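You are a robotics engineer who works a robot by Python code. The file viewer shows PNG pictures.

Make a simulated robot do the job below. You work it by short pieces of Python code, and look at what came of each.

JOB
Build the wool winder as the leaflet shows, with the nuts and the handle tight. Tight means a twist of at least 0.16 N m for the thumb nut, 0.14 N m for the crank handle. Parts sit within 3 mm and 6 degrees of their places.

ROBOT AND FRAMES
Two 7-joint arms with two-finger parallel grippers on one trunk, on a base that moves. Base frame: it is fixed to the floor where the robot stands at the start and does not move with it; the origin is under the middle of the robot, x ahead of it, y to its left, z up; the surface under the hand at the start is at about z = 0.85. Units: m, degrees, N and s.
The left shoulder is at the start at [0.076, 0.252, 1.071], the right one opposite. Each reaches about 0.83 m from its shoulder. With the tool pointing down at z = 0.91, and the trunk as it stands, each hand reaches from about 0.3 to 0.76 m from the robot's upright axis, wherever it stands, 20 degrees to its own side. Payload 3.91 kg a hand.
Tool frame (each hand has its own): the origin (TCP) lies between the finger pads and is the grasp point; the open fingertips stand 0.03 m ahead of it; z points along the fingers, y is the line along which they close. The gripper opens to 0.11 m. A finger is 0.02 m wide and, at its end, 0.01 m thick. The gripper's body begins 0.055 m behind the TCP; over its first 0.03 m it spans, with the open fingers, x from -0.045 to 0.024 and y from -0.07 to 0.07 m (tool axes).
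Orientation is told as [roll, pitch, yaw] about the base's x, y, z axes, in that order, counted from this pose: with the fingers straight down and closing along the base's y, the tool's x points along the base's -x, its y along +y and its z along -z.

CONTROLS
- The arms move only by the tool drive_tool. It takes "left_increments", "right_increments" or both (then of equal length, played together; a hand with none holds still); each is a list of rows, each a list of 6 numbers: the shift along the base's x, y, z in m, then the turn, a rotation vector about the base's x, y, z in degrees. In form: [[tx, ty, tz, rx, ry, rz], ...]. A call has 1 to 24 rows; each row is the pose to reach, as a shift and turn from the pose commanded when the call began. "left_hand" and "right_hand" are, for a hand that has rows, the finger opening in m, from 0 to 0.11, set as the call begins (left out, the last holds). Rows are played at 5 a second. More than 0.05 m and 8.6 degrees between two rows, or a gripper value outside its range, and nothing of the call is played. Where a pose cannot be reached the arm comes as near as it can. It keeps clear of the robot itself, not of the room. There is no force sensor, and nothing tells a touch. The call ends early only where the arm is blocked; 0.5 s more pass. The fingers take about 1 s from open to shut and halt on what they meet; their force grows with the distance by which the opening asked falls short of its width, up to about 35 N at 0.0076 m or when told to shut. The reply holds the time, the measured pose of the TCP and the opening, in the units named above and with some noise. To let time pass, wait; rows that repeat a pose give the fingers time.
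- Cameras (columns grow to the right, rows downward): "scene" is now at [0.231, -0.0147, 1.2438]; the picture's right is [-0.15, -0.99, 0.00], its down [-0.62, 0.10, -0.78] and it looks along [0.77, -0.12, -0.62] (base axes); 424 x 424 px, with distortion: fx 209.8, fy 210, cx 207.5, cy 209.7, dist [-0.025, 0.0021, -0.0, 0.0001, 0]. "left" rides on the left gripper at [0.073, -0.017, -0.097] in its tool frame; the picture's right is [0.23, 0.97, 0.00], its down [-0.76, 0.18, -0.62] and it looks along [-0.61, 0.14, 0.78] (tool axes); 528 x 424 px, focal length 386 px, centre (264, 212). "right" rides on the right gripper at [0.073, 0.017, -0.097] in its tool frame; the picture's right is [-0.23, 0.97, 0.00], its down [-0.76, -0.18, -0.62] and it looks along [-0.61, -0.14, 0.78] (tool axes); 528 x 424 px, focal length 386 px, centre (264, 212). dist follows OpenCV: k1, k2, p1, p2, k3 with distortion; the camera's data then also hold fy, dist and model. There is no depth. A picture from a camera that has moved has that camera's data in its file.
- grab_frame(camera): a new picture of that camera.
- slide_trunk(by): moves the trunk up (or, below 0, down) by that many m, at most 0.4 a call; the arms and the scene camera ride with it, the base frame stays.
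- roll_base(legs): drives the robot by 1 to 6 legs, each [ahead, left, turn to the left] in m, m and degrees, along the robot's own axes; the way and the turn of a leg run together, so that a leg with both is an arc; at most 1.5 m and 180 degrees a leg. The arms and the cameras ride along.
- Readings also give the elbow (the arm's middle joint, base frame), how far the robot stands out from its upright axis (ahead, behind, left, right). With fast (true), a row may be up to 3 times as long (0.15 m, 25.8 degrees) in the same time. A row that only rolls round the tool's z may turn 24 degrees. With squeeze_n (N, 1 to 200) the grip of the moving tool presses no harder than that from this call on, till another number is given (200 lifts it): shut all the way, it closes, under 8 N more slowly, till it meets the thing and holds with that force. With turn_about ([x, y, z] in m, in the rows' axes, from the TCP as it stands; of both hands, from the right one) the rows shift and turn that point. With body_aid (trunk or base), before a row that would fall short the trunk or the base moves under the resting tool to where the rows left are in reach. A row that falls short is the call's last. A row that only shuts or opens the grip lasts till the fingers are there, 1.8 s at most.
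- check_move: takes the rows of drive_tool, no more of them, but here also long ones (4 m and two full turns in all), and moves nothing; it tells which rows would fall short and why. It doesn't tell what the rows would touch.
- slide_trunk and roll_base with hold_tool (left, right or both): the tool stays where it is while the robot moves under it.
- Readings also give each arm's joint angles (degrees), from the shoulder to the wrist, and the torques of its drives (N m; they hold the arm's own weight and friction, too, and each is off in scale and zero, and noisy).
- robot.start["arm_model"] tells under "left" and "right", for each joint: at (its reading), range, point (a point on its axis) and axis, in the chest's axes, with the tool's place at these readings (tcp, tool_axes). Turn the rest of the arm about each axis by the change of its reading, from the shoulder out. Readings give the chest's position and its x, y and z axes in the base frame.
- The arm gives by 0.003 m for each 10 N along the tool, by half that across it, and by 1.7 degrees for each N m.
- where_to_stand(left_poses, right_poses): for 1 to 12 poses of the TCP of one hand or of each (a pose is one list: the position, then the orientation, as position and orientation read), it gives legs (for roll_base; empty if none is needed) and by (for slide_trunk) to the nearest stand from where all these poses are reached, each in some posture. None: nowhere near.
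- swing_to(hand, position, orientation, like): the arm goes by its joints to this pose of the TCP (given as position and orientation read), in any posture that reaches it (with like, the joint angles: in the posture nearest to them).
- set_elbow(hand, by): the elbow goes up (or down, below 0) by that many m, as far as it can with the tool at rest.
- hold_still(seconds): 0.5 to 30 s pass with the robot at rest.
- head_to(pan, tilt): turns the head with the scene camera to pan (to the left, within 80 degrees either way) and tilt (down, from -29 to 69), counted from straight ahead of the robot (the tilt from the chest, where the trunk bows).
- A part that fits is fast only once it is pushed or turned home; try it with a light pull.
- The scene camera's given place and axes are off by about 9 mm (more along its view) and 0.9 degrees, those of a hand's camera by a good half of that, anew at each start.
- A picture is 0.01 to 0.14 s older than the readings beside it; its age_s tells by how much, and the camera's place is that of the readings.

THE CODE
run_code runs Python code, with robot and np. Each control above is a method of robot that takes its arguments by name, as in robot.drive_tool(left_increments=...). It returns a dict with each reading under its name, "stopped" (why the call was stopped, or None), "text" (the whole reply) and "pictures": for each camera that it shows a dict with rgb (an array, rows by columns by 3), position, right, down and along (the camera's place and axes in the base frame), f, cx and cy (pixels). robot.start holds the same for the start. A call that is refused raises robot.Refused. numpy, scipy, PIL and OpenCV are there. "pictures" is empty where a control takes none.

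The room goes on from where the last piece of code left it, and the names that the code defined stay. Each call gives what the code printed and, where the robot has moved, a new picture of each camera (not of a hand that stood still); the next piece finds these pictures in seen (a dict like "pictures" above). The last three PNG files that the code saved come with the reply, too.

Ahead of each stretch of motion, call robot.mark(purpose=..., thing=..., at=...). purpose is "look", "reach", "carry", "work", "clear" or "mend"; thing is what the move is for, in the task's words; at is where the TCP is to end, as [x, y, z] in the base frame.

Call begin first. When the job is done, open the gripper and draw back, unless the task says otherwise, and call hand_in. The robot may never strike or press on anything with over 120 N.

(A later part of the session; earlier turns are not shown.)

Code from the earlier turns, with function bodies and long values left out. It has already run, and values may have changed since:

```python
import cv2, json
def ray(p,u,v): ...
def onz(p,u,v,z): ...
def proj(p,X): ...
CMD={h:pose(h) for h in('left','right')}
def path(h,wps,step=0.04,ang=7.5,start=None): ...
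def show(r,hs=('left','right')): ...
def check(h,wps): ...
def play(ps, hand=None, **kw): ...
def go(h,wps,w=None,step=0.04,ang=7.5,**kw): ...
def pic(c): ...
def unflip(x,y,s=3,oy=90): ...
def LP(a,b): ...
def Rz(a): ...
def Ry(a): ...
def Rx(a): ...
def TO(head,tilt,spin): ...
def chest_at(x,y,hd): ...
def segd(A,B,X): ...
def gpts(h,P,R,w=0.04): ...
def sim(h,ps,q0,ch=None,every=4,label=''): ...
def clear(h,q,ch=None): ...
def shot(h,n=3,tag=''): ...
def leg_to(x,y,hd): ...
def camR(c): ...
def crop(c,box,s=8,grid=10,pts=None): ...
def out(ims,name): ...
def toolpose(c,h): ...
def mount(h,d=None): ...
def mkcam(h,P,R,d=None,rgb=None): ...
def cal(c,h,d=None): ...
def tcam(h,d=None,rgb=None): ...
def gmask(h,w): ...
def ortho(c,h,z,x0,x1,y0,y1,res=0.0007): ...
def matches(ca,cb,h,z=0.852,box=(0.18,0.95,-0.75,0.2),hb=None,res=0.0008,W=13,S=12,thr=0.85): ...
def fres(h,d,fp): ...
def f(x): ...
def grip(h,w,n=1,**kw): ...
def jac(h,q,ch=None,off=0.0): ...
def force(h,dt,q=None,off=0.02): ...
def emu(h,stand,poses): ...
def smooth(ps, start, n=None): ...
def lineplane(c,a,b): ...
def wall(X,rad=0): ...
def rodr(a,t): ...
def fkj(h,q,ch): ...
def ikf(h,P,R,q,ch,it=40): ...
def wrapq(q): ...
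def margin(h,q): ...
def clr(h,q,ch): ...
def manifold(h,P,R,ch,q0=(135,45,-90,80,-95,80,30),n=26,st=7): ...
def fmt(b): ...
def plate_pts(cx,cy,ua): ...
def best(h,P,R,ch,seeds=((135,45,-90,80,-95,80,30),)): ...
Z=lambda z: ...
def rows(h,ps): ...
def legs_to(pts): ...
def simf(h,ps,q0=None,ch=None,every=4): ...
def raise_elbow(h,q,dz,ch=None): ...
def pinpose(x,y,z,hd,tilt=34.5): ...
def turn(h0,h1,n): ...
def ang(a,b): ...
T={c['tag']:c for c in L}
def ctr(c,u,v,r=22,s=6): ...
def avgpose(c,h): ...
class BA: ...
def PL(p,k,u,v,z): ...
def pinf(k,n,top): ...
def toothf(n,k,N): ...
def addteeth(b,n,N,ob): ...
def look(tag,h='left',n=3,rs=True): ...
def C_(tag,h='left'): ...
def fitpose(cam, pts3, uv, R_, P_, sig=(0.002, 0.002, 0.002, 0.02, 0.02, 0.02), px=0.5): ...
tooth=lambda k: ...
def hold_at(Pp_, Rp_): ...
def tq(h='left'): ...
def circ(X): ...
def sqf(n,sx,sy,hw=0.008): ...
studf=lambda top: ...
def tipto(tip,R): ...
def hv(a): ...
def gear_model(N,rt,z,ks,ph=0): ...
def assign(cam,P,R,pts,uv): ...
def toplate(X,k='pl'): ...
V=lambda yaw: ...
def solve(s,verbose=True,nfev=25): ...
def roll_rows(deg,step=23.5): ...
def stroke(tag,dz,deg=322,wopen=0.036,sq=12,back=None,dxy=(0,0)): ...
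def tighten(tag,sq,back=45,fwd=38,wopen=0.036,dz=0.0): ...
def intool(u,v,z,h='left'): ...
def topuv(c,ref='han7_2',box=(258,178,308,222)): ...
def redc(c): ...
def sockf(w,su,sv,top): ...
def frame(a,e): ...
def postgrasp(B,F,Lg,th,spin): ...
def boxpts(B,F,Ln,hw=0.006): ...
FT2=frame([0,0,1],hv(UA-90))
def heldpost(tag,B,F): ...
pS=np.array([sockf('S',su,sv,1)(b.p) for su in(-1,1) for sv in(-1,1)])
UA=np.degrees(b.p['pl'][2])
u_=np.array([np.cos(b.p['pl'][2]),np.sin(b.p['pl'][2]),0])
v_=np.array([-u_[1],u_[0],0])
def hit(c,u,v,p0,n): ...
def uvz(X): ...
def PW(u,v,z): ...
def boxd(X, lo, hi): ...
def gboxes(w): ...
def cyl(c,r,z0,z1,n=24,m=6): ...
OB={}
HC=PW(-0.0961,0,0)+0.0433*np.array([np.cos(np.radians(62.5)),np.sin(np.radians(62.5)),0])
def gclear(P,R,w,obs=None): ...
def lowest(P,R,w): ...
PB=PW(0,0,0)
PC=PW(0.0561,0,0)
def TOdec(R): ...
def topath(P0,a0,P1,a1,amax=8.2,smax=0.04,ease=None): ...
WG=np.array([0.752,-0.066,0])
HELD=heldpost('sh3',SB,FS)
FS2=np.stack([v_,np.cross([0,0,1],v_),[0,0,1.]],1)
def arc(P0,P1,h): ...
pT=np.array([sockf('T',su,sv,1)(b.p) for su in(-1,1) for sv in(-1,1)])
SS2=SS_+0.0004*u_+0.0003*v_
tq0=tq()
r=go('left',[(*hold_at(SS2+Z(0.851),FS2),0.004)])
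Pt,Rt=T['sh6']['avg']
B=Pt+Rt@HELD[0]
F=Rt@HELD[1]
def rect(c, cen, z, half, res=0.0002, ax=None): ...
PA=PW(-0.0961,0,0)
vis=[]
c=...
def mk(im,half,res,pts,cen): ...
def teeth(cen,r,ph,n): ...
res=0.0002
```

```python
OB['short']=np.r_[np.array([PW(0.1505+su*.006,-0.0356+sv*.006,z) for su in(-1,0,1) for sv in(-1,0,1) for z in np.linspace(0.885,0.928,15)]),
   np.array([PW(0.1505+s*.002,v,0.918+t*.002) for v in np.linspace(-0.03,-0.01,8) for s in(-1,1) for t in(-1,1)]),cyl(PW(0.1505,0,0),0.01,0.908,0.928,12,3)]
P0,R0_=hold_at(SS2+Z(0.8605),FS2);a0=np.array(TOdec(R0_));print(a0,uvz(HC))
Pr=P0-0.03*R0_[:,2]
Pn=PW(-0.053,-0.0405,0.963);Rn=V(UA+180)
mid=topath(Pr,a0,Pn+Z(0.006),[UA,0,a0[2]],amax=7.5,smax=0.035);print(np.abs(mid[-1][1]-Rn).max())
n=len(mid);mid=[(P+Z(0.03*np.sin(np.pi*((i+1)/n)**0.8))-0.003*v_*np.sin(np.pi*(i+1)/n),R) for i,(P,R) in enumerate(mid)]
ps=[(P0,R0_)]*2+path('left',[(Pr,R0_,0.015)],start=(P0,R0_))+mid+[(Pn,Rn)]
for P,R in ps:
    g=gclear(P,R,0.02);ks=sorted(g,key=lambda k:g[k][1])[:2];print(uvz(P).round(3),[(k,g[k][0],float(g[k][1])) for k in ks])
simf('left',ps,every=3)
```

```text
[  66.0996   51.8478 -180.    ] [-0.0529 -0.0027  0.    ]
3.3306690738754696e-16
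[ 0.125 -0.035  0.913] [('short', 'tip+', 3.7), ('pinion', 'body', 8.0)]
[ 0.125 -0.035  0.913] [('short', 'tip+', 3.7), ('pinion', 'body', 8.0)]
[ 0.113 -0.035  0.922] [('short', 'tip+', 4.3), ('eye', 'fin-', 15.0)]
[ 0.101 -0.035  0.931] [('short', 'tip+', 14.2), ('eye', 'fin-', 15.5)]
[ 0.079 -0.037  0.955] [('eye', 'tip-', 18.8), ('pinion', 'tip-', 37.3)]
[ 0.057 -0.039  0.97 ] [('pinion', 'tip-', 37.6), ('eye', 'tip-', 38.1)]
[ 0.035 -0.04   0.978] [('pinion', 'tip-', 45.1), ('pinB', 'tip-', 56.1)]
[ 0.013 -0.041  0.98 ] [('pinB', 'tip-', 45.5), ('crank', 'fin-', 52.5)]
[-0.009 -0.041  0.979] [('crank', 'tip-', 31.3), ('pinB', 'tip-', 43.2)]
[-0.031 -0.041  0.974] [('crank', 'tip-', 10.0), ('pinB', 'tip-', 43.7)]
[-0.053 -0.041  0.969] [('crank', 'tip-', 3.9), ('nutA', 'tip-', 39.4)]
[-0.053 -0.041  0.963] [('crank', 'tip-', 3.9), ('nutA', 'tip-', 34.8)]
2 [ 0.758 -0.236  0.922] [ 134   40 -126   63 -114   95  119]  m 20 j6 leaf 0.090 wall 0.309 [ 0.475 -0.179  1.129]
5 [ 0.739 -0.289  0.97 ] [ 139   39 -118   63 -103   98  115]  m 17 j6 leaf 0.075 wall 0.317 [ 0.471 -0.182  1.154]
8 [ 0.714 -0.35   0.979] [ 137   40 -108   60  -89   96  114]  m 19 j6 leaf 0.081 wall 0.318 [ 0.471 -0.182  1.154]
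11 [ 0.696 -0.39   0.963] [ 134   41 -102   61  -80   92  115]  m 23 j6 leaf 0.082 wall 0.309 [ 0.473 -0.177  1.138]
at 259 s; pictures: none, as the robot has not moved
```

```python
Pn=PW(-0.053,-0.0435,0.963)
mid=topath(Pr,a0,Pn+Z(0.004),[UA,0,a0[2]],amax=7.5,smax=0.035)
n=len(mid);mid=[(P+Z(0.028*np.sin(np.pi*((i+1)/n)**0.8))-0.003*v_*np.sin(np.pi*(i+1)/n),R) for i,(P,R) in enumerate(mid)]
robot.mark(purpose='clear',thing='short post',at=[float(x) for x in Pr])
r=go('left',[(P0,R0_,0.005)])
r=play({'left':[(P0,R0_)]*2+path('left',[(Pr,R0_,0.015)])},{'left':0.020})
look('sh_out',rs=False)
robot.mark(purpose='reach',thing='crank handle',at=[float(x) for x in Pn])
r=play({'left':mid+[(Pn,Rn)]});show(r,('left',))
look('cr0');c=C_('cr0')
out([crop(C_('sh_out'),(0,0,528,300),2,grid=50)],'b.png')
out([mk(rect(c,PW(-0.06,0,0),0.878,0.08,res),0.08,res,np.r_[teeth(PA,0.0631,62.5,30),[PB,PA]],PW(-0.06,0,0))],'a.png')
```

```text
sh_out at [ 0.755  -0.2471  0.9296] minus cmd mm [ 1.5 -0.2 -1.9] deg [-0.21 -0.28 -0.1 ] w 0.0197
t 263.8 stopped None
left [0.6987, -0.39, 0.963] [0.2, 0.4, -114.0] w 0.0197 q [132.7, 40.9, -99.9, 60.7, -81.5, 92.4, 115.3] tq [17.28, -1.51, 7.03, -0.56, 0.17, -0.17, 0.03] el [0.4789, -0.1786, 1.1344]
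cr0 at [ 0.6988 -0.3906  0.9625] minus cmd mm [ 0.2  0.5 -0.5] deg [ 0.19 -0.36 -0.11] w 0.0197
at 264 s; pictures: scene, left, b.png, a.png
```

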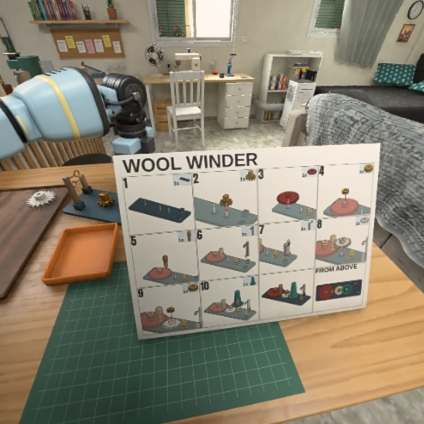

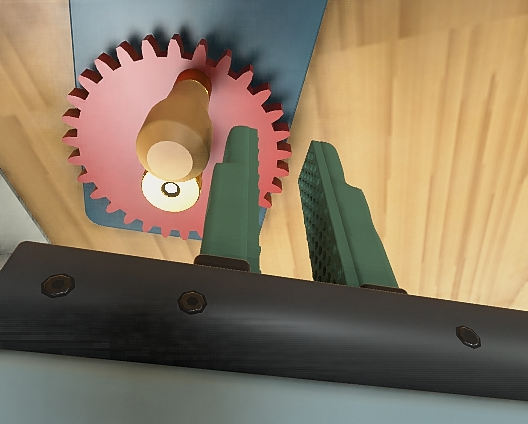

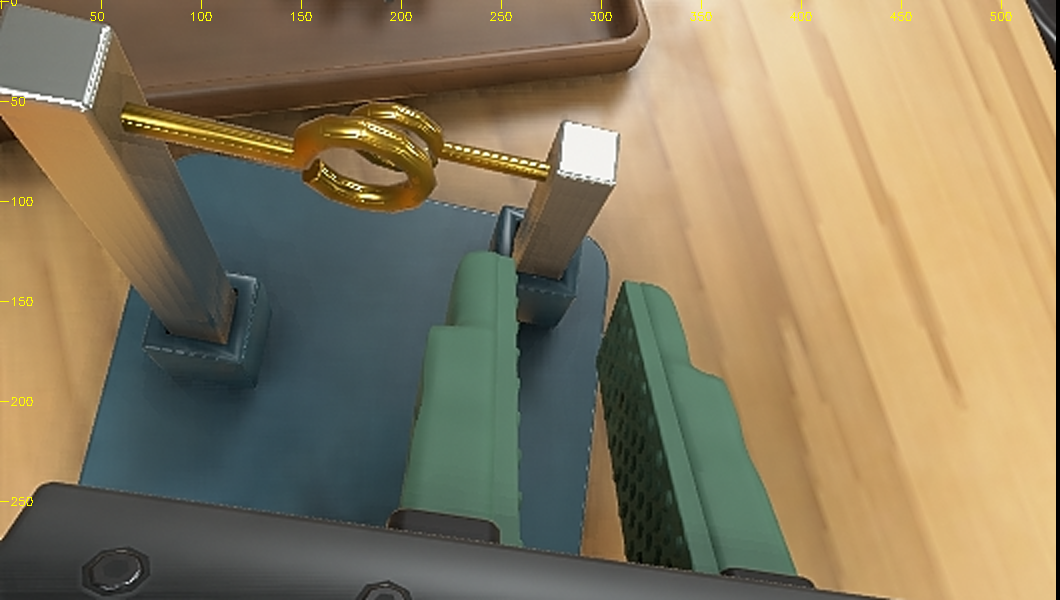

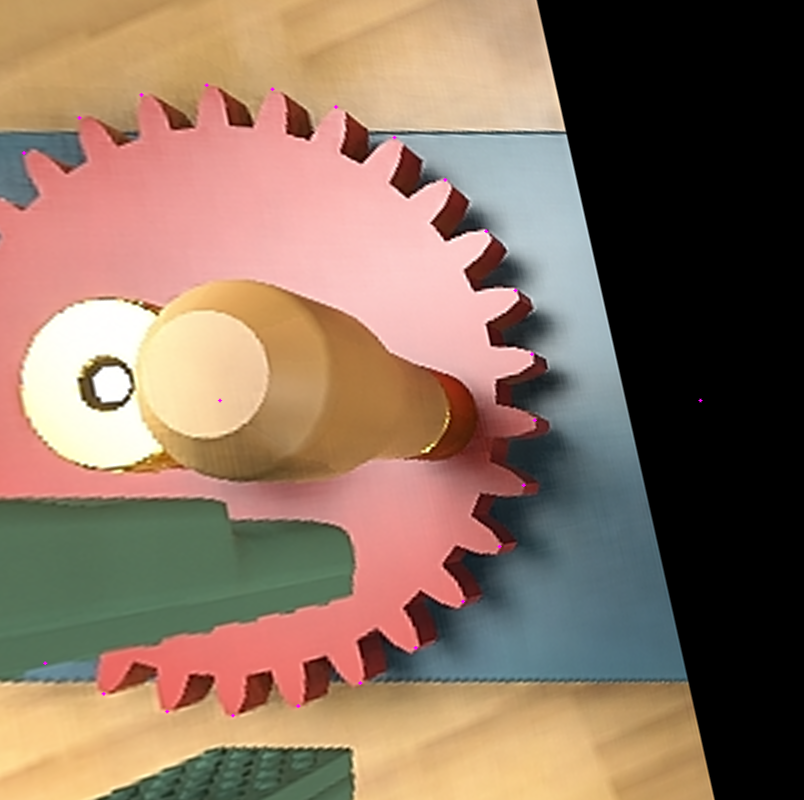

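```python
Pt,Rt=CMD['left']
def linedist(c,u,v,cen):
    o,d=ray(c,u,v);n=np.array([-d[1],d[0]])/np.hypot(*d[:2]);s=((cen-o)[:2]@d[:2])/(d[:2]@d[:2]);return round(float((o-cen)[:2]@n)*1000,1),round(float(o[2]+s*d[2]),4)
im=c['rgb']
out([crop(c,(120,60,280,200),6,grid=10)],'a.png')
for uv in [(211,135),(210,150),(136,140),(138,155),(208,100),(166,100)]: print(uv,linedist(c,*uv,HC))
print(uvz(onz(c,170,158,0.947)),uvz(Pt))
for uv in [(229,135),(226,150),(224,162)]:
    X=hit(c,*uv,Pt+Rt[:,0]*0.006,Rt[:,0]);print(uv,(Rt.T@(X-Pt)*1000).round(1),uvz(X))
```

```text
(211, 135) (13.2, 0.9255)
(210, 150) (13.8, 0.9377)
(136, 140) (-12.2, 0.9476)
(138, 155) (-9.6, 0.9549)
(208, 100) (9.0, 0.8908)
(166, 100) (-8.5, 0.9071)
[-0.0539 -0.0031  0.947 ] [-0.0525 -0.0434  0.9625]
(229, 135) [  6.  -20.9  26.7] [-0.0463 -0.0227  0.9358]
(226, 150) [  6.  -21.4  15.2] [-0.0464 -0.0221  0.9472]
(224, 162) [  6.  -21.6   7.1] [-0.0464 -0.0219  0.9554]
at 264 s; pictures: a.png
```

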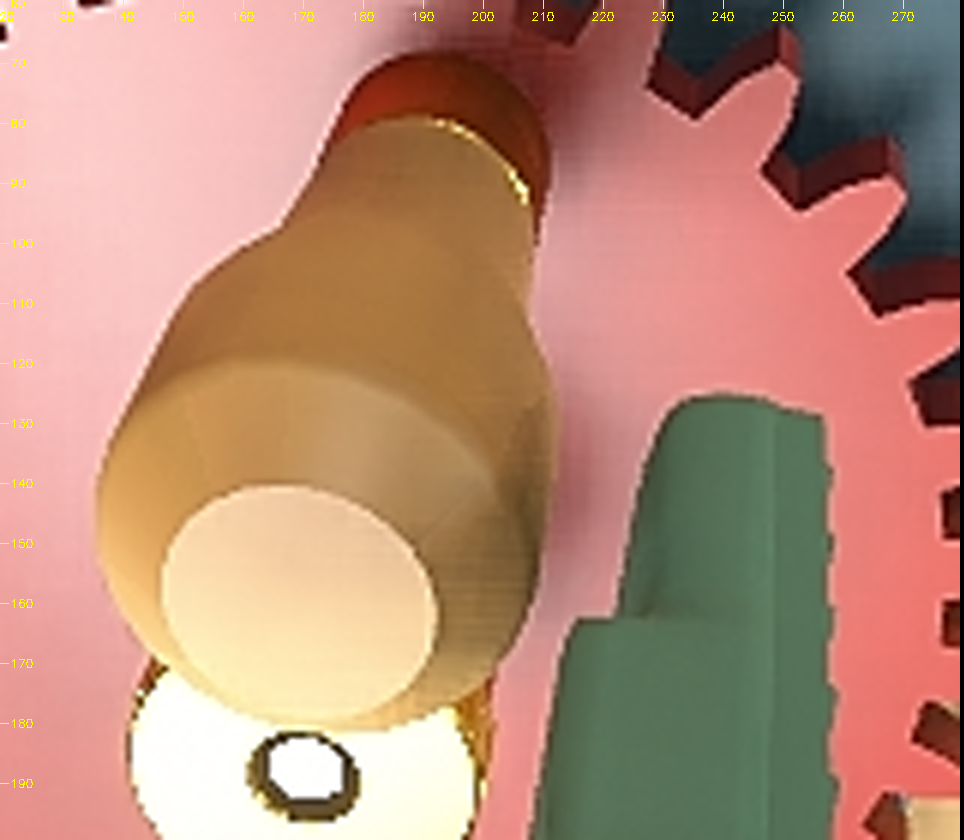

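```python
Pe=CMD['left'][0]+0.0086*v_
robot.mark(purpose='work',thing='crank handle',at=[float(x) for x in Pe])
r=go('left',[(CMD['left'][0]+0.005*v_,Rn,0.003),(Pe,Rn,0.0012)])
look('cr1');c=C_('cr1')
def redfit(tag,guess=66):
    c=C_(tag);rs=0.0002;im=rect(c,PA,0.878,0.075,rs).astype(float);m=((im[...,0]>im[...,1]*1.18)&(im[...,0]>150)&(im[...,2]>im[...,1]*0.93)).astype(np.float32)
    n=m.shape[0];best_=None;from scipy.ndimage import map_coordinates,gaussian_filter
    m=gaussian_filter(m,1.5)
    for du in np.arange(-2,2.1,.25)*1e-3:
      for dv in np.arange(-2,2.1,.25)*1e-3:
        for ph in np.arange(guess-6,guess+6,.2):
            a=np.radians(ph-UA+12*np.arange(30));sc=0
            for rr,da,sg in((0.0615,0,1),(0.058,1.8,1),(0.058,-1.8,1),(0.0645,0,-1),(0.0605,3.2,-1),(0.0605,-3.2,-1),(0.0535,6,1),(0.0565,6,-1)):
                aa=a+np.radians(da);sc+=sg*map_coordinates(m,[n/2-.5-(dv+rr*np.sin(aa))/rs,n/2-.5+(du+rr*np.cos(aa))/rs],order=1).sum()
            if best_ is None or sc>best_[0]: best_=(sc,du,dv,ph)
    return np.round(best_,4)
print(redfit('cr0',63),redfit('cr1',66))
out([mk(rect(c,PW(-0.06,0,0),0.878,0.08,res),0.08,res,np.r_[teeth(PA,0.0631,UA,30),[PB,PA]],PW(-0.06,0,0))],'a.png')
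```

```text
cr1 at [ 0.6923 -0.3871  0.9626] minus cmd mm [ 1.4 -0.   0.1] deg [-0.31  0.22  0.44] w 0.0197
[91.7838  0.0008  0.     62.    ] [87.4994  0.0008 -0.0005 63.4   ]
at 265 s; pictures: scene, left, a.png
```

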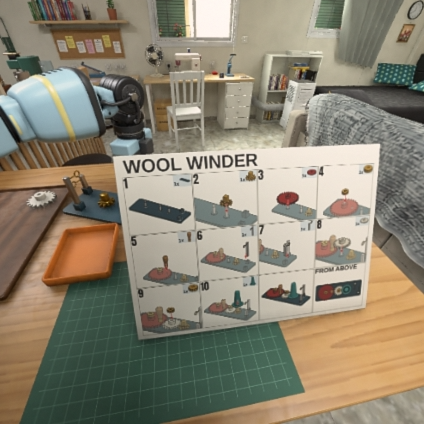

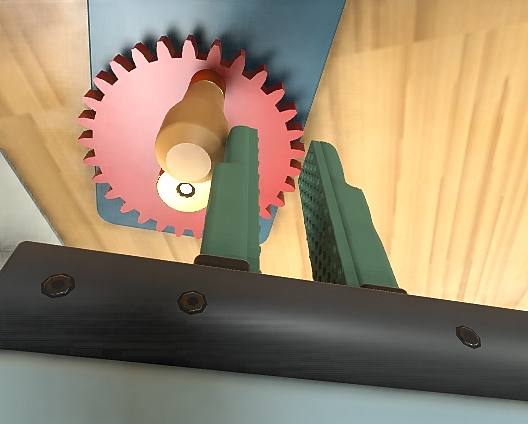

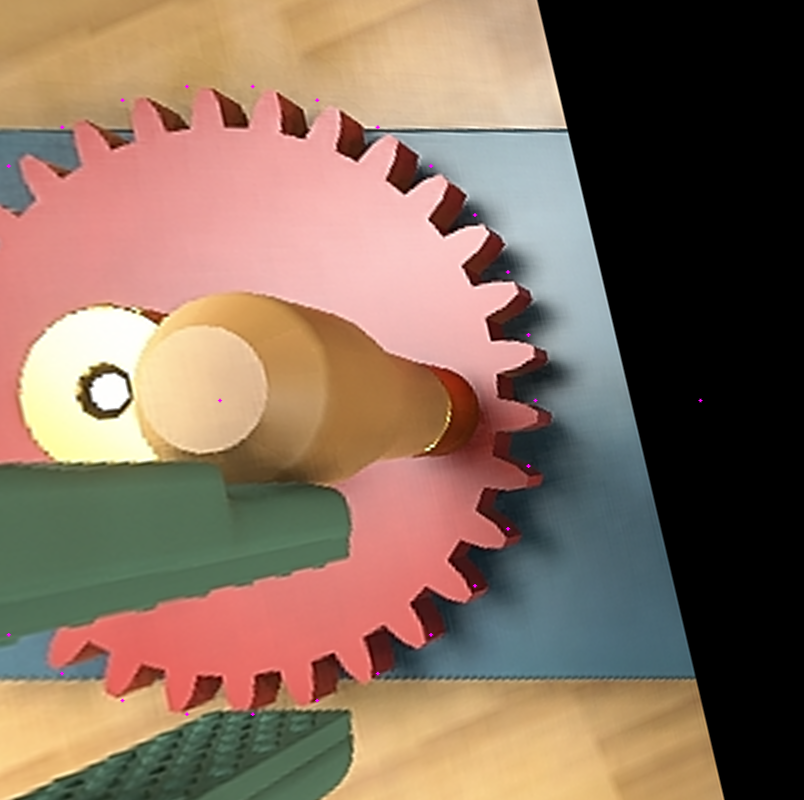

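```python
Pe=CMD['left'][0]+0.0018*v_
r=go('left',[(Pe,CMD['left'][1],0.0009)])
look('cr2');c=C_('cr2')
print(redfit('cr2',66))
out([mk(rect(c,PW(-0.06,0,0),0.878,0.08,res),0.08,res,np.r_[teeth(PA,0.0631,UA,30),[PB,PA]],PW(-0.06,0,0))],'a.png')
```

```text
cr2 at [ 0.6898 -0.3862  0.9618] minus cmd mm [-0.8  0.2 -0.8] deg [0.   0.04 0.03] w 0.0197
[86.3355  0.001   0.0002 66.    ]
at 266 s; pictures: scene, a.png
```

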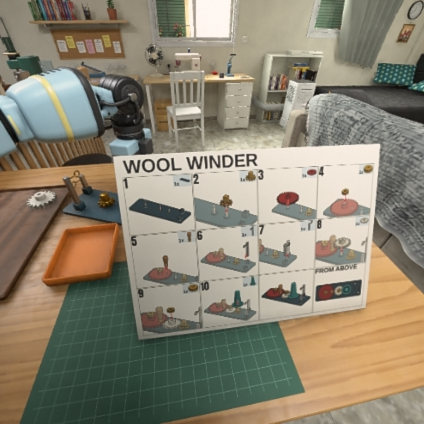

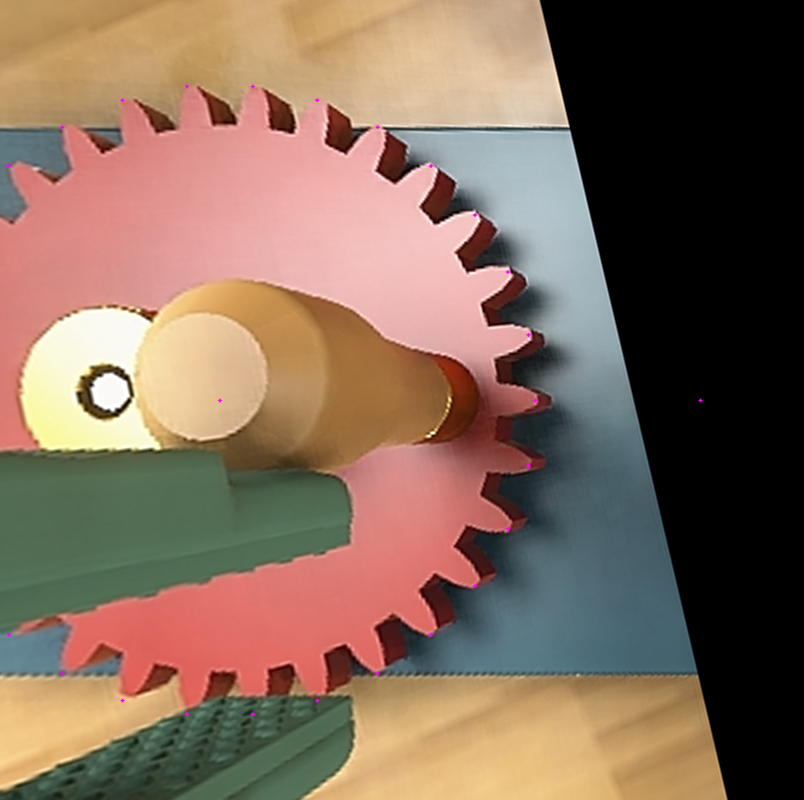

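```python
WG=np.array([0.7652,-0.0664,0]);Rw=V(UA+180-10)
P=CMD['left'][0]
wps=[(P-0.005*v_+Z(0.012),Rn,0.014),(PW(-0.02,-0.042,1.0),Rn,0.03),(PW(0.06,-0.035,1.018),V(UA+177)),(PW(0.19,0.0,1.018),V(UA+173)),(PW(0.25,0.02,0.985),Rw),(WG+Z(0.935),Rw,0.03)]
ps=path('left',wps)
for P,R in ps:
    g=gclear(P,R,0.046);ks=sorted(g,key=lambda k:g[k][1])[:2];print(uvz(P).round(3),[(k,g[k][0],float(g[k][1])) for k in ks])
simf('left',ps+[(WG+Z(0.899),Rw)],every=3)
```

```text
[-0.052 -0.039  0.974] [('crank', 'tip-', -2.3), ('nutA', 'tip-', 41.0)]
[-0.036 -0.04   0.987] [('crank', 'tip-', 9.9), ('pinB', 'tip-', 53.6)]
[-0.02  -0.042  1.   ] [('crank', 'tip-', 25.2), ('pinB', 'tip-', 62.5)]
[ 0.007 -0.04   1.006] [('crank', 'tip-', 46.8), ('pinB', 'tip-', 68.0)]
[ 0.033 -0.037  1.012] [('crank', 'tip-', 72.9), ('pinB', 'tip-', 76.6)]
[ 0.06  -0.035  1.018] [('eye', 'tip-', 52.4), ('tall', 'tip-', 55.7)]
[ 0.093 -0.026  1.018] [('eye', 'tip-', 26.0), ('tall', 'tip-', 31.5)]
[ 0.125 -0.018  1.018] [('eye', 'tip-', 21.4), ('tall', 'tip-', 23.9)]
[ 0.157 -0.009  1.018] [('tall', 'tip-', 30.9), ('eye', 'tip-', 35.6)]
[0.19  0.    1.018] [('tall', 'tip-', 58.6), ('eye', 'tip+', 60.6)]
[0.22  0.01  1.002] [('short', 'tip+', 64.3), ('eye', 'tip+', 83.2)]
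[0.25  0.02  0.985] [('short', 'tip+', 79.3), ('tall', 'body', 105.4)]
[0.26  0.024 0.96 ] [('short', 'tip+', 84.6), ('eye', 'body', 98.0)]
[0.271 0.027 0.935] [('short', 'body', 84.8), ('eye', 'body', 97.5)]
2 [ 0.711 -0.36   1.   ] [ 137   42 -101   57  -80   96  110]  m 19 j6 leaf 0.109 wall 0.304 [ 0.472 -0.168  1.153]
5 [ 0.737 -0.284  1.018] [ 139   46 -102   50  -82   99   96]  m 16 j6 leaf 0.157 wall 0.281 [ 0.467 -0.143  1.156]
8 [ 0.752 -0.185  1.018] [ 140   52 -103   43  -84  100   80]  m 15 j6 leaf 0.212 wall 0.246 [ 0.458 -0.109  1.152]
11 [ 0.763 -0.088  0.985] [ 136   55 -104   29  -85   97   60]  m 18 j6 leaf 0.224 wall 0.165 [ 0.457 -0.097  1.135]
14 [ 0.765 -0.066  0.899] [ 125   57 -103   29  -81   88   58]  m 27 j6 leaf 0.222 wall 0.142 [ 0.457 -0.087  1.095]
at 266 s; pictures: none, as the robot has not moved
```

```python
robot.mark(purpose='clear',thing='crank handle',at=[float(x) for x in ps[2][0]])
r=play({'left':ps[:3]})
robot.mark(purpose='reach',thing='white gear',at=[float(x) for x in WG+Z(0.899)])
r=play({'left':ps[3:]},{'left':0.046});show(r,('left',))
look('wg0');c=C_('wg0')
out([mk(rect(c,WG,0.8648,0.05,0.000125),0.05,0.000125,np.r_[teeth(WG,0.0392,UA,18),[WG]],WG),mk(rect(c,WG,0.881,0.025,0.0000625),0.025,0.0000625,np.r_[teeth(WG,0.014,UA,18),[WG]],WG)],'a.png')
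```

```text
t 269.8 stopped None
left [0.7648, -0.0654, 0.9362] [0.2, 0.0, -124.2] w 0.0459 q [128.8, 55.7, -99.5, 25.8, -85.4, 92.7, 55.8] tq [13.8, -2.32, 3.07, 0.2, 0.11, -0.16, 0.06] el [0.4592, -0.0943, 1.1098]
wg0 at [ 0.765  -0.0662  0.9364] minus cmd mm [-0.2  0.2  1.4] deg [-0.04 -0.11 -0.26] w 0.0459
at 270 s; pictures: scene, left, a.png
```

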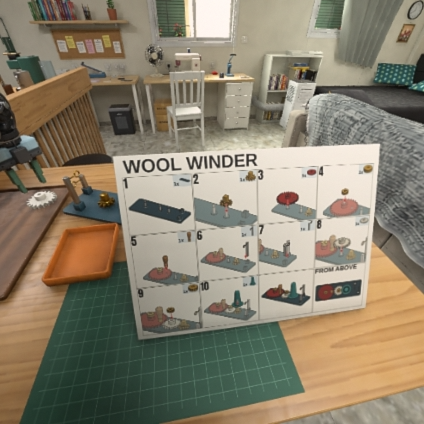

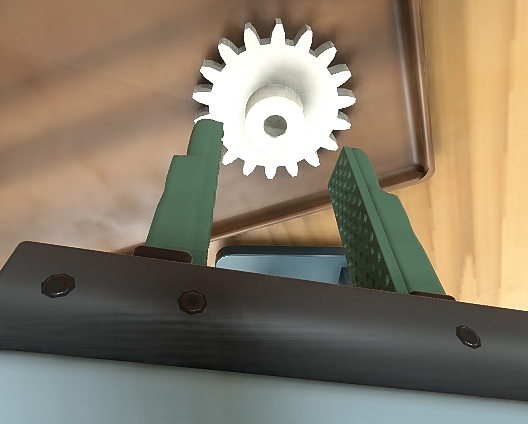

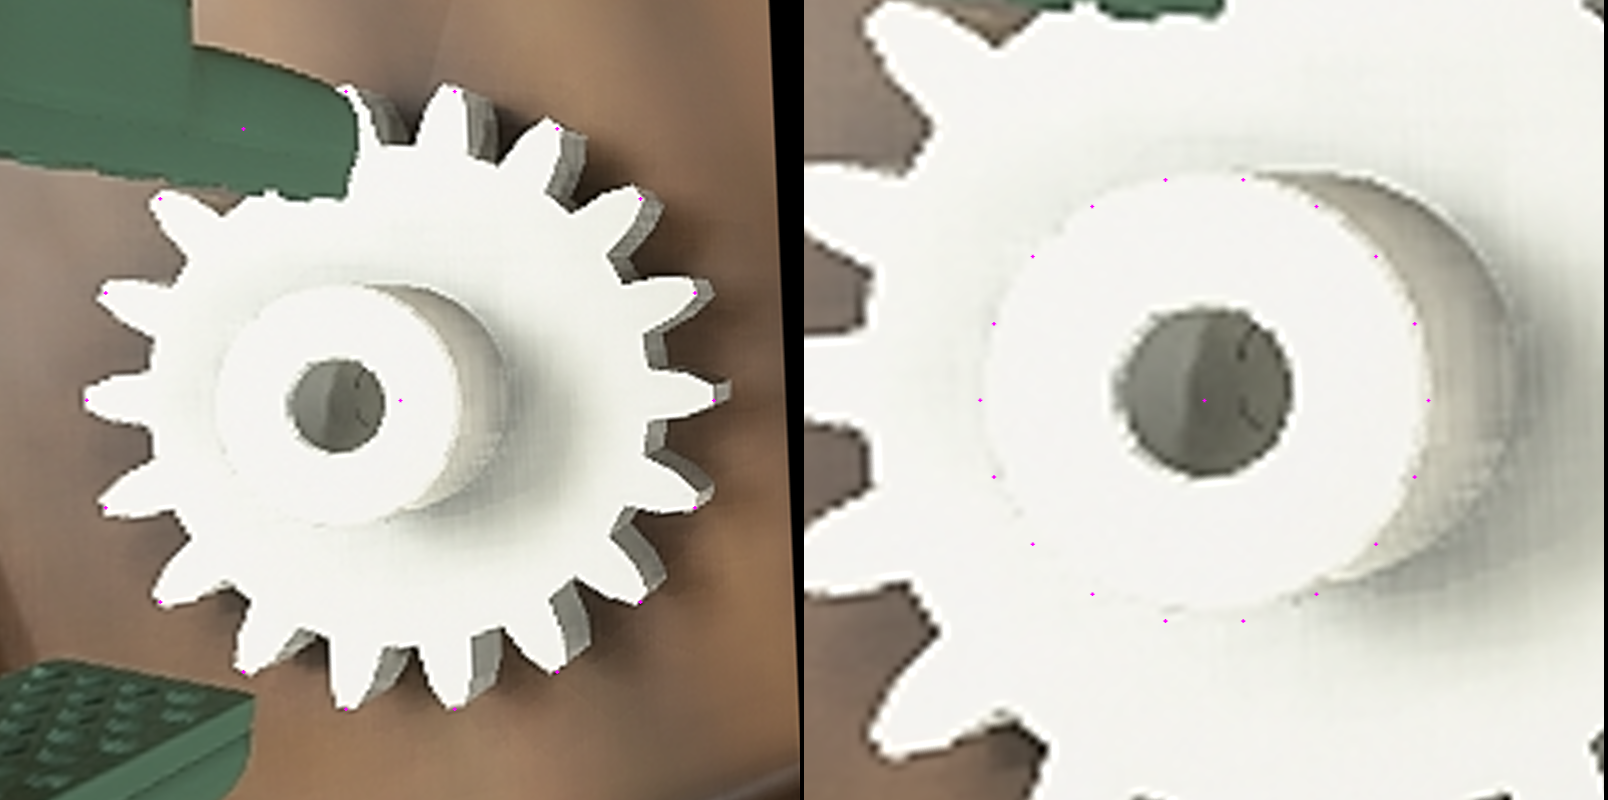

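```python
WG=WG+0.0004*v_
robot.mark(purpose='reach',thing='white gear',at=[float(x) for x in WG+Z(0.8978)])
r=go('left',[(WG+Z(0.905),Rw,0.016),(WG+Z(0.8978),Rw,0.008)])
look('wg1',rs=False)
r=grip('left',0.0,squeeze_n=25);print(r['left_width'])
look('wg2',rs=False);c=C_('wg2')
out([mk(rect(c,WG,0.8648,0.05,0.000125),0.05,0.000125,np.r_[teeth(WG,0.0392,UA,18),[WG]],WG),mk(rect(c,WG,0.881,0.025,0.0000625),0.025,0.0000625,np.r_[teeth(WG,0.014,UA,18),[WG]],WG)],'a.png')
```

```text
wg1 at [ 0.7648 -0.0656  0.8966] minus cmd mm [-0.1  0.6 -1.2] deg [0.05 0.07 0.  ] w 0.0459
0.0268
wg2 at [ 0.7648 -0.0657  0.8968] minus cmd mm [-0.1  0.5 -1. ] deg [ 0.01 -0.   -0.01] w 0.0268
at 272 s; pictures: scene, left, a.png
```

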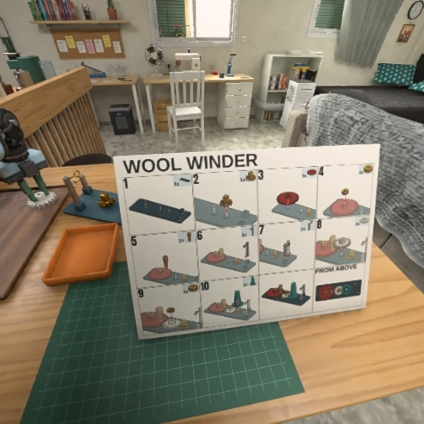

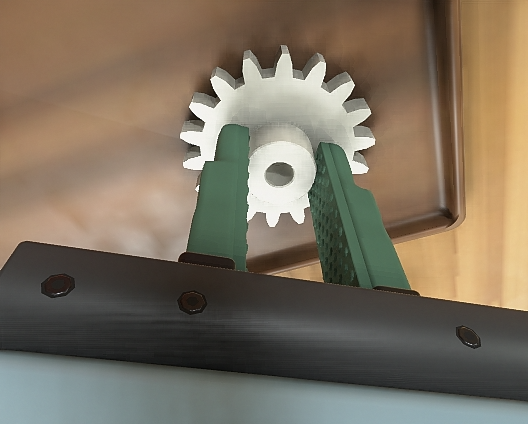

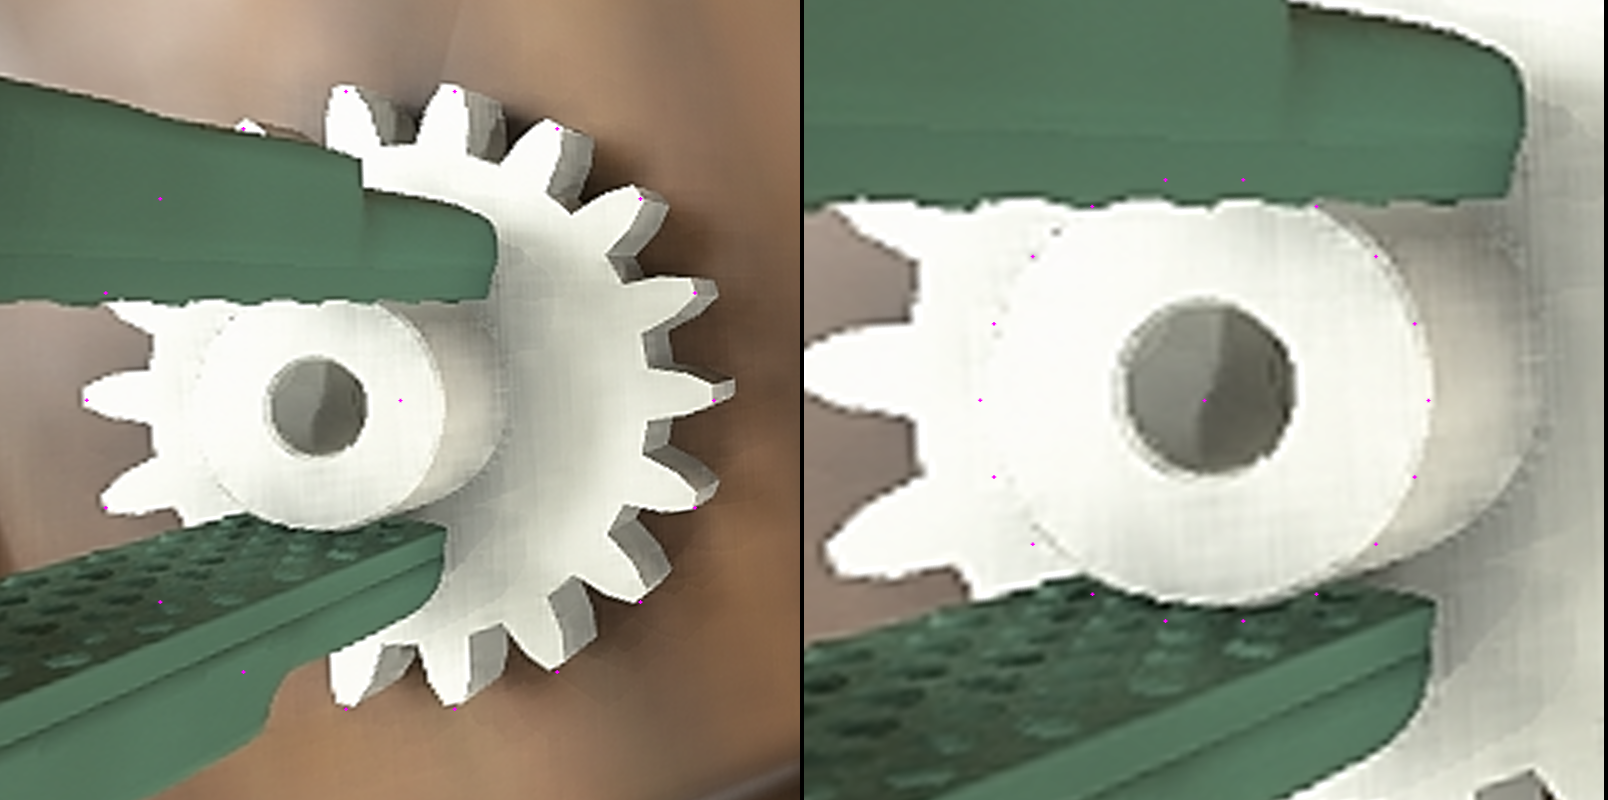

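```python
Pt,Rt=T['wg2']['avg'];G0=WG+0.0006*v_+0.0001*u_+Z(0.8548)
HELD=(Rt.T@(G0-Pt),Rt.T@Rz(UA+0.4));print(HELD)
FG=Rz(UA+10.2)
def hg(u,v,z,F=None): return hold_at(PW(u,v,z),FG if F is None else F)
HC=PW(-0.0961+0.0433,0,0);OB['crank']=np.r_[cyl(HC,0.0137,0.915,0.942,36,10),cyl(HC,0.0095,0.88,0.947,24,10)]
def gearclear(P,R,r=0.0395):
    G=P+R@HELD[0];o={}
    for k,X in OB.items():
        dr=np.linalg.norm(X[:,:2]-G[:2],axis=1)-r;dz=np.maximum(G[2]-X[:,2],X[:,2]-G[2]-0.01)
        o[k]=float(np.where((dr>0)&(dz>0),np.hypot(dr,dz),np.maximum(dr,dz)).min()*1000)
    k=min(o,key=o.get);return k,round(o[k],1)
P=CMD['left'][0]
wps=[(P+Z(0.03),Rw,0.02),(*hg(0.245,0.01,0.94,Rz(UA+2)),),(*hg(0.195,-0.01,0.985,Rz(UA+4)),),(*hg(0.075,-0.01,0.988,Rz(UA+9)),),(*hg(0.03,0,0.962),0.03),(*hg(0.012,0,0.93),0.02),(*hg(0.004,0,0.916),0.01)]
ps=path('left',wps)
for P,R in ps:
    g=gclear(P,R,0.027);k=min(g,key=lambda k:g[k][1]);print(uvz(P+R@HELD[0]).round(3),k,g[k],gearclear(P,R))
simf('left',ps,every=3);print(check('left',ps))
```

```text
(array([-0.0004, -0.0002,  0.042 ]), array([[ 0.9835, -0.1807,  0.0002],
       [-0.1807, -0.9835, -0.0001],
       [ 0.0002,  0.    , -1.    ]]))
[0.27  0.028 0.871] short ('body', np.float64(70.2)) ('short', 78.7)
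[0.27  0.028 0.886] short ('body', np.float64(79.7)) ('short', 74.8)
[0.258 0.019 0.913] short ('tip+', np.float64(84.0)) ('short', 59.7)
[0.245 0.01  0.94 ] short ('tip+', np.float64(76.3)) ('short', 47.3)
[0.22  0.    0.962] short ('tip+', np.float64(68.0)) ('short', 39.9)
[ 0.195 -0.01   0.985] tall ('tip-', np.float64(68.3)) ('eye', 37.2)
[ 0.165 -0.01   0.986] tall ('tip-', np.float64(44.6)) ('eye', 19.0)
[ 0.135 -0.01   0.986] eye ('tip-', np.float64(31.8)) ('tall', 19.0)
[ 0.105 -0.01   0.987] eye ('tip-', np.float64(32.6)) ('tall', 19.8)
[ 0.075 -0.01   0.988] tall ('tip-', np.float64(45.1)) ('eye', 22.0)
[ 0.052 -0.005  0.975] tall ('tip-', np.float64(54.6)) ('eye', 29.0)
[ 0.03  -0.     0.962] crank ('tip+', np.float64(68.7)) ('crank', 35.8)
[ 0.021 -0.     0.946] pinB ('tip-', np.float64(51.5)) ('crank', 21.0)
[0.012 0.    0.93 ] pinB ('tip-', np.float64(35.0)) ('crank', 11.6)
[0.008 0.    0.923] pinB ('tip-', np.float64(28.2)) ('crank', 7.6)
[ 0.004 -0.     0.916] pinB ('tip-', np.float64(21.6)) ('crank', 3.6)
2 [ 0.768 -0.081  0.955] [131  54 -99  27 -86  95  59]  m 20 j6 leaf 0.218 wall 0.157 [ 0.461 -0.101  1.118]
5 [ 0.769 -0.151  1.027] [ 138   47 -100   25  -88  102   67]  m 13 j6 leaf 0.195 wall 0.230 [ 0.467 -0.141  1.154]
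8 [ 0.732 -0.233  1.029] [139  53 -98  53 -85 102  94]  m 13 j6 leaf 0.193 wall 0.246 [ 0.458 -0.108  1.153]
11 [ 0.693 -0.297  1.004] [137  54 -97  69 -83  99 111]  m 16 j6 leaf 0.136 wall 0.239 [ 0.458 -0.103  1.144]
14 [ 0.684 -0.317  0.965] [133  54 -98  73 -83  94 115]  m 21 j6 leaf 0.125 wall 0.238 [ 0.461 -0.105  1.13 ]
15 [ 0.682 -0.321  0.958] [133  53 -98  73 -84  93 116]  m 22 j6 leaf 0.121 wall 0.238 [ 0.462 -0.106  1.127]
every row is in reach
at 272 s; pictures: scene
```

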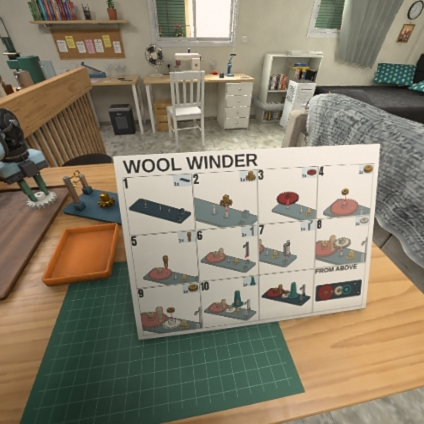

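```python
robot.mark(purpose='carry',thing='white gear',at=[float(x) for x in hg(0,0,0.868)[0]])
r=play({'left':ps});show(r,('left',))
look('wg3');c=C_('wg3');Pt,Rt=CMD['left'];G=Pt+Rt@HELD[0];Fg=Rt@HELD[1];pg=np.degrees(np.arctan2(Fg[1,0],Fg[0,0]));print(uvz(G),pg)
cen=PW(0.02,0,0)
sq=np.array([PW(0.0561+su*0.008,sv*0.008,0) for su in(-1,1) for sv in(-1,1)])
out([mk(rect(c,G,G[2]+0.01,0.05,0.000125),0.05,0.000125,np.r_[teeth(G,0.0392,pg,18),[G]],G),mk(rect(c,cen,0.878,0.08,0.0002),0.08,0.0002,np.r_[teeth(PC,0.0235,-78.5,10),teeth(PA,0.0631,66,30),[PB,PC,PW(0,0.055,0),PW(0,-0.055,0)]],cen)],'a.png')
```

```text
t 275.7 stopped None
left [0.6824, -0.3196, 0.9578] [-0.2, -0.1, -114.1] w 0.0268 q [137.4, 52.9, -104.5, 73.0, -80.3, 91.7, 115.0] tq [15.33, -2.9, 7.85, -0.27, 0.2, -0.19, 0.03] el [0.46, -0.1073, 1.1352]
wg3 at [ 0.6825 -0.3201  0.9572] minus cmd mm [ 0.1  1.  -0.8] deg [ 0.04  0.16 -0.03] w 0.0268
[0.0049 0.0004 0.9152] 76.27332899341623
at 276 s; pictures: scene, left, a.png
```

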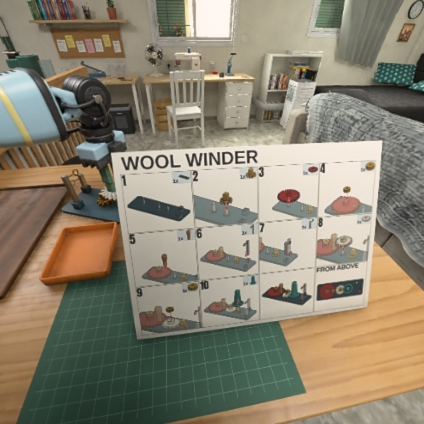

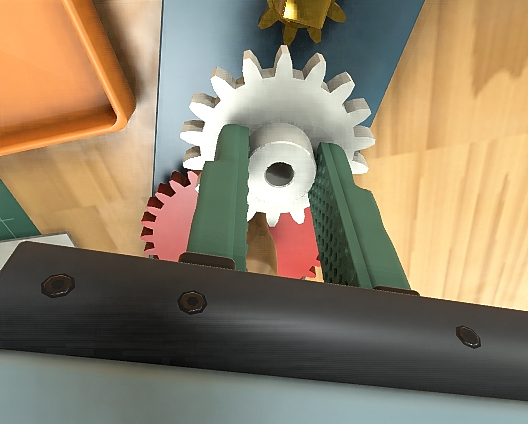

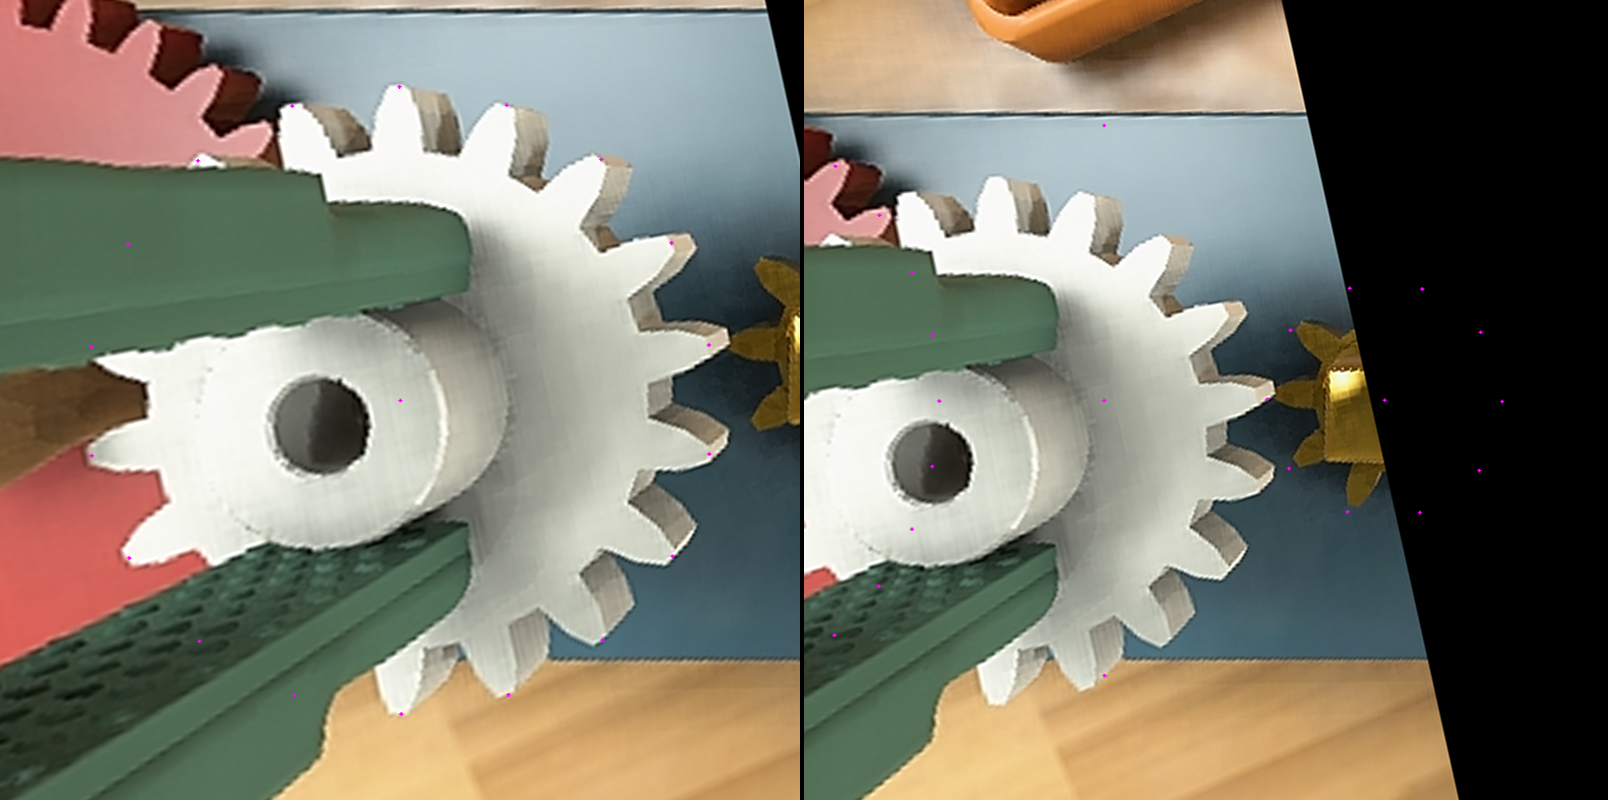

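```python
du,dv=0.0013,0.0011
tq0=tq()
r=go('left',[(*hg(du,dv,0.911),0.003),(*hg(du,dv,0.899),0.003)])
print(r['stopped'],force('left',tq()-tq0).round(1))
look('wg4',rs=False);c=C_('wg4');Pt,Rt=T['wg4']['avg'];G=Pt+Rt@HELD[0];Fg=Rt@HELD[1];pg=np.degrees(np.arctan2(Fg[1,0],Fg[0,0]));print(uvz(G),pg)
out([mk(rect(c,G,G[2]+0.01,0.05,0.000125),0.05,0.000125,np.r_[teeth(G,0.0392,pg,18),[G]],G),mk(rect(c,cen,0.878,0.08,0.0002),0.08,0.0002,np.r_[teeth(PC,0.0235,-78.5,10),teeth(PA,0.0631,66,30),[PB,PC]],cen)],'a.png')
```

```text
None [ 0.4  0.1 -0.5]
wg4 at [ 0.6811 -0.3237  0.9411] minus cmd mm [ 0.9 -0.7  0.1] deg [-0.02  0.22  0.03] w 0.0268
[0.001  0.0001 0.8991] 76.32519240006219
at 277 s; pictures: scene, left, a.png
```

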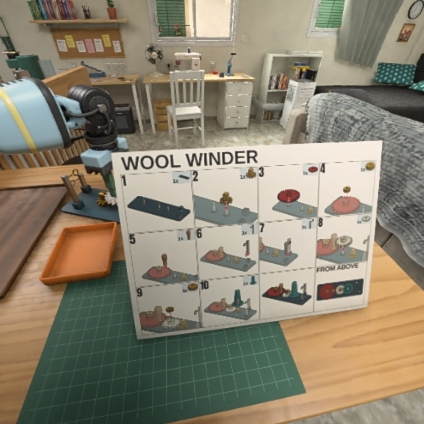

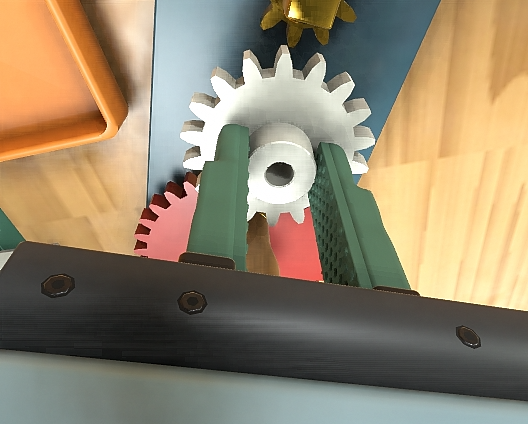

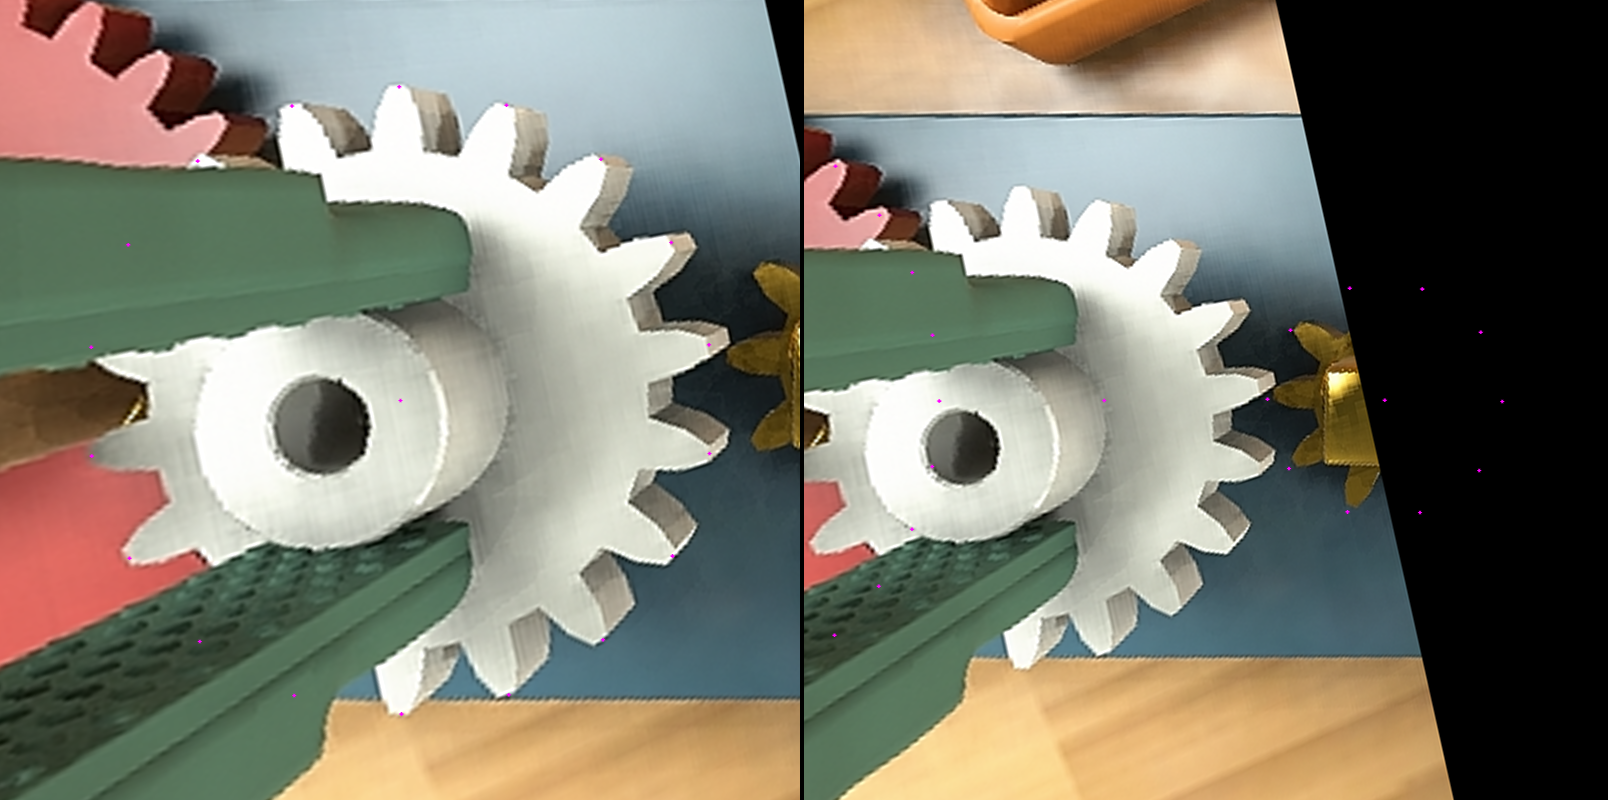

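```python
dv=0.0016
r=go('left',[(*hg(du,dv,0.8805),0.005)])
print(r['stopped'],force('left',tq()-tq0).round(1))
def wgview(tag):
    look(tag,rs=False);c=C_(tag);Pt,Rt=T[tag]['avg'];G=Pt+Rt@HELD[0];Fg=Rt@HELD[1];pg=np.degrees(np.arctan2(Fg[1,0],Fg[0,0]));print(uvz(G),pg)
    out([mk(rect(c,PW(0.03,0,0),0.878,0.03,0.000075),0.03,0.000075,np.r_[teeth(G,0.0392,pg,18),[G]],PW(0.03,0,0)),mk(rect(c,G,G[2]+0.01,0.06,0.00015),0.06,0.00015,np.r_[teeth(G,0.0392,pg,18),[G]],G)],'a.png')
wgview('wg5')
```

```text
None [-0.4  1.4  0.1]
wg5 at [ 0.6803 -0.323   0.9226] minus cmd mm [ 0.5 -0.1  0.1] deg [-0.07  0.19  0.03] w 0.0268
[0.0013 0.0012 0.8806] 76.32749296842651
at 278 s; pictures: scene, left, a.png
```

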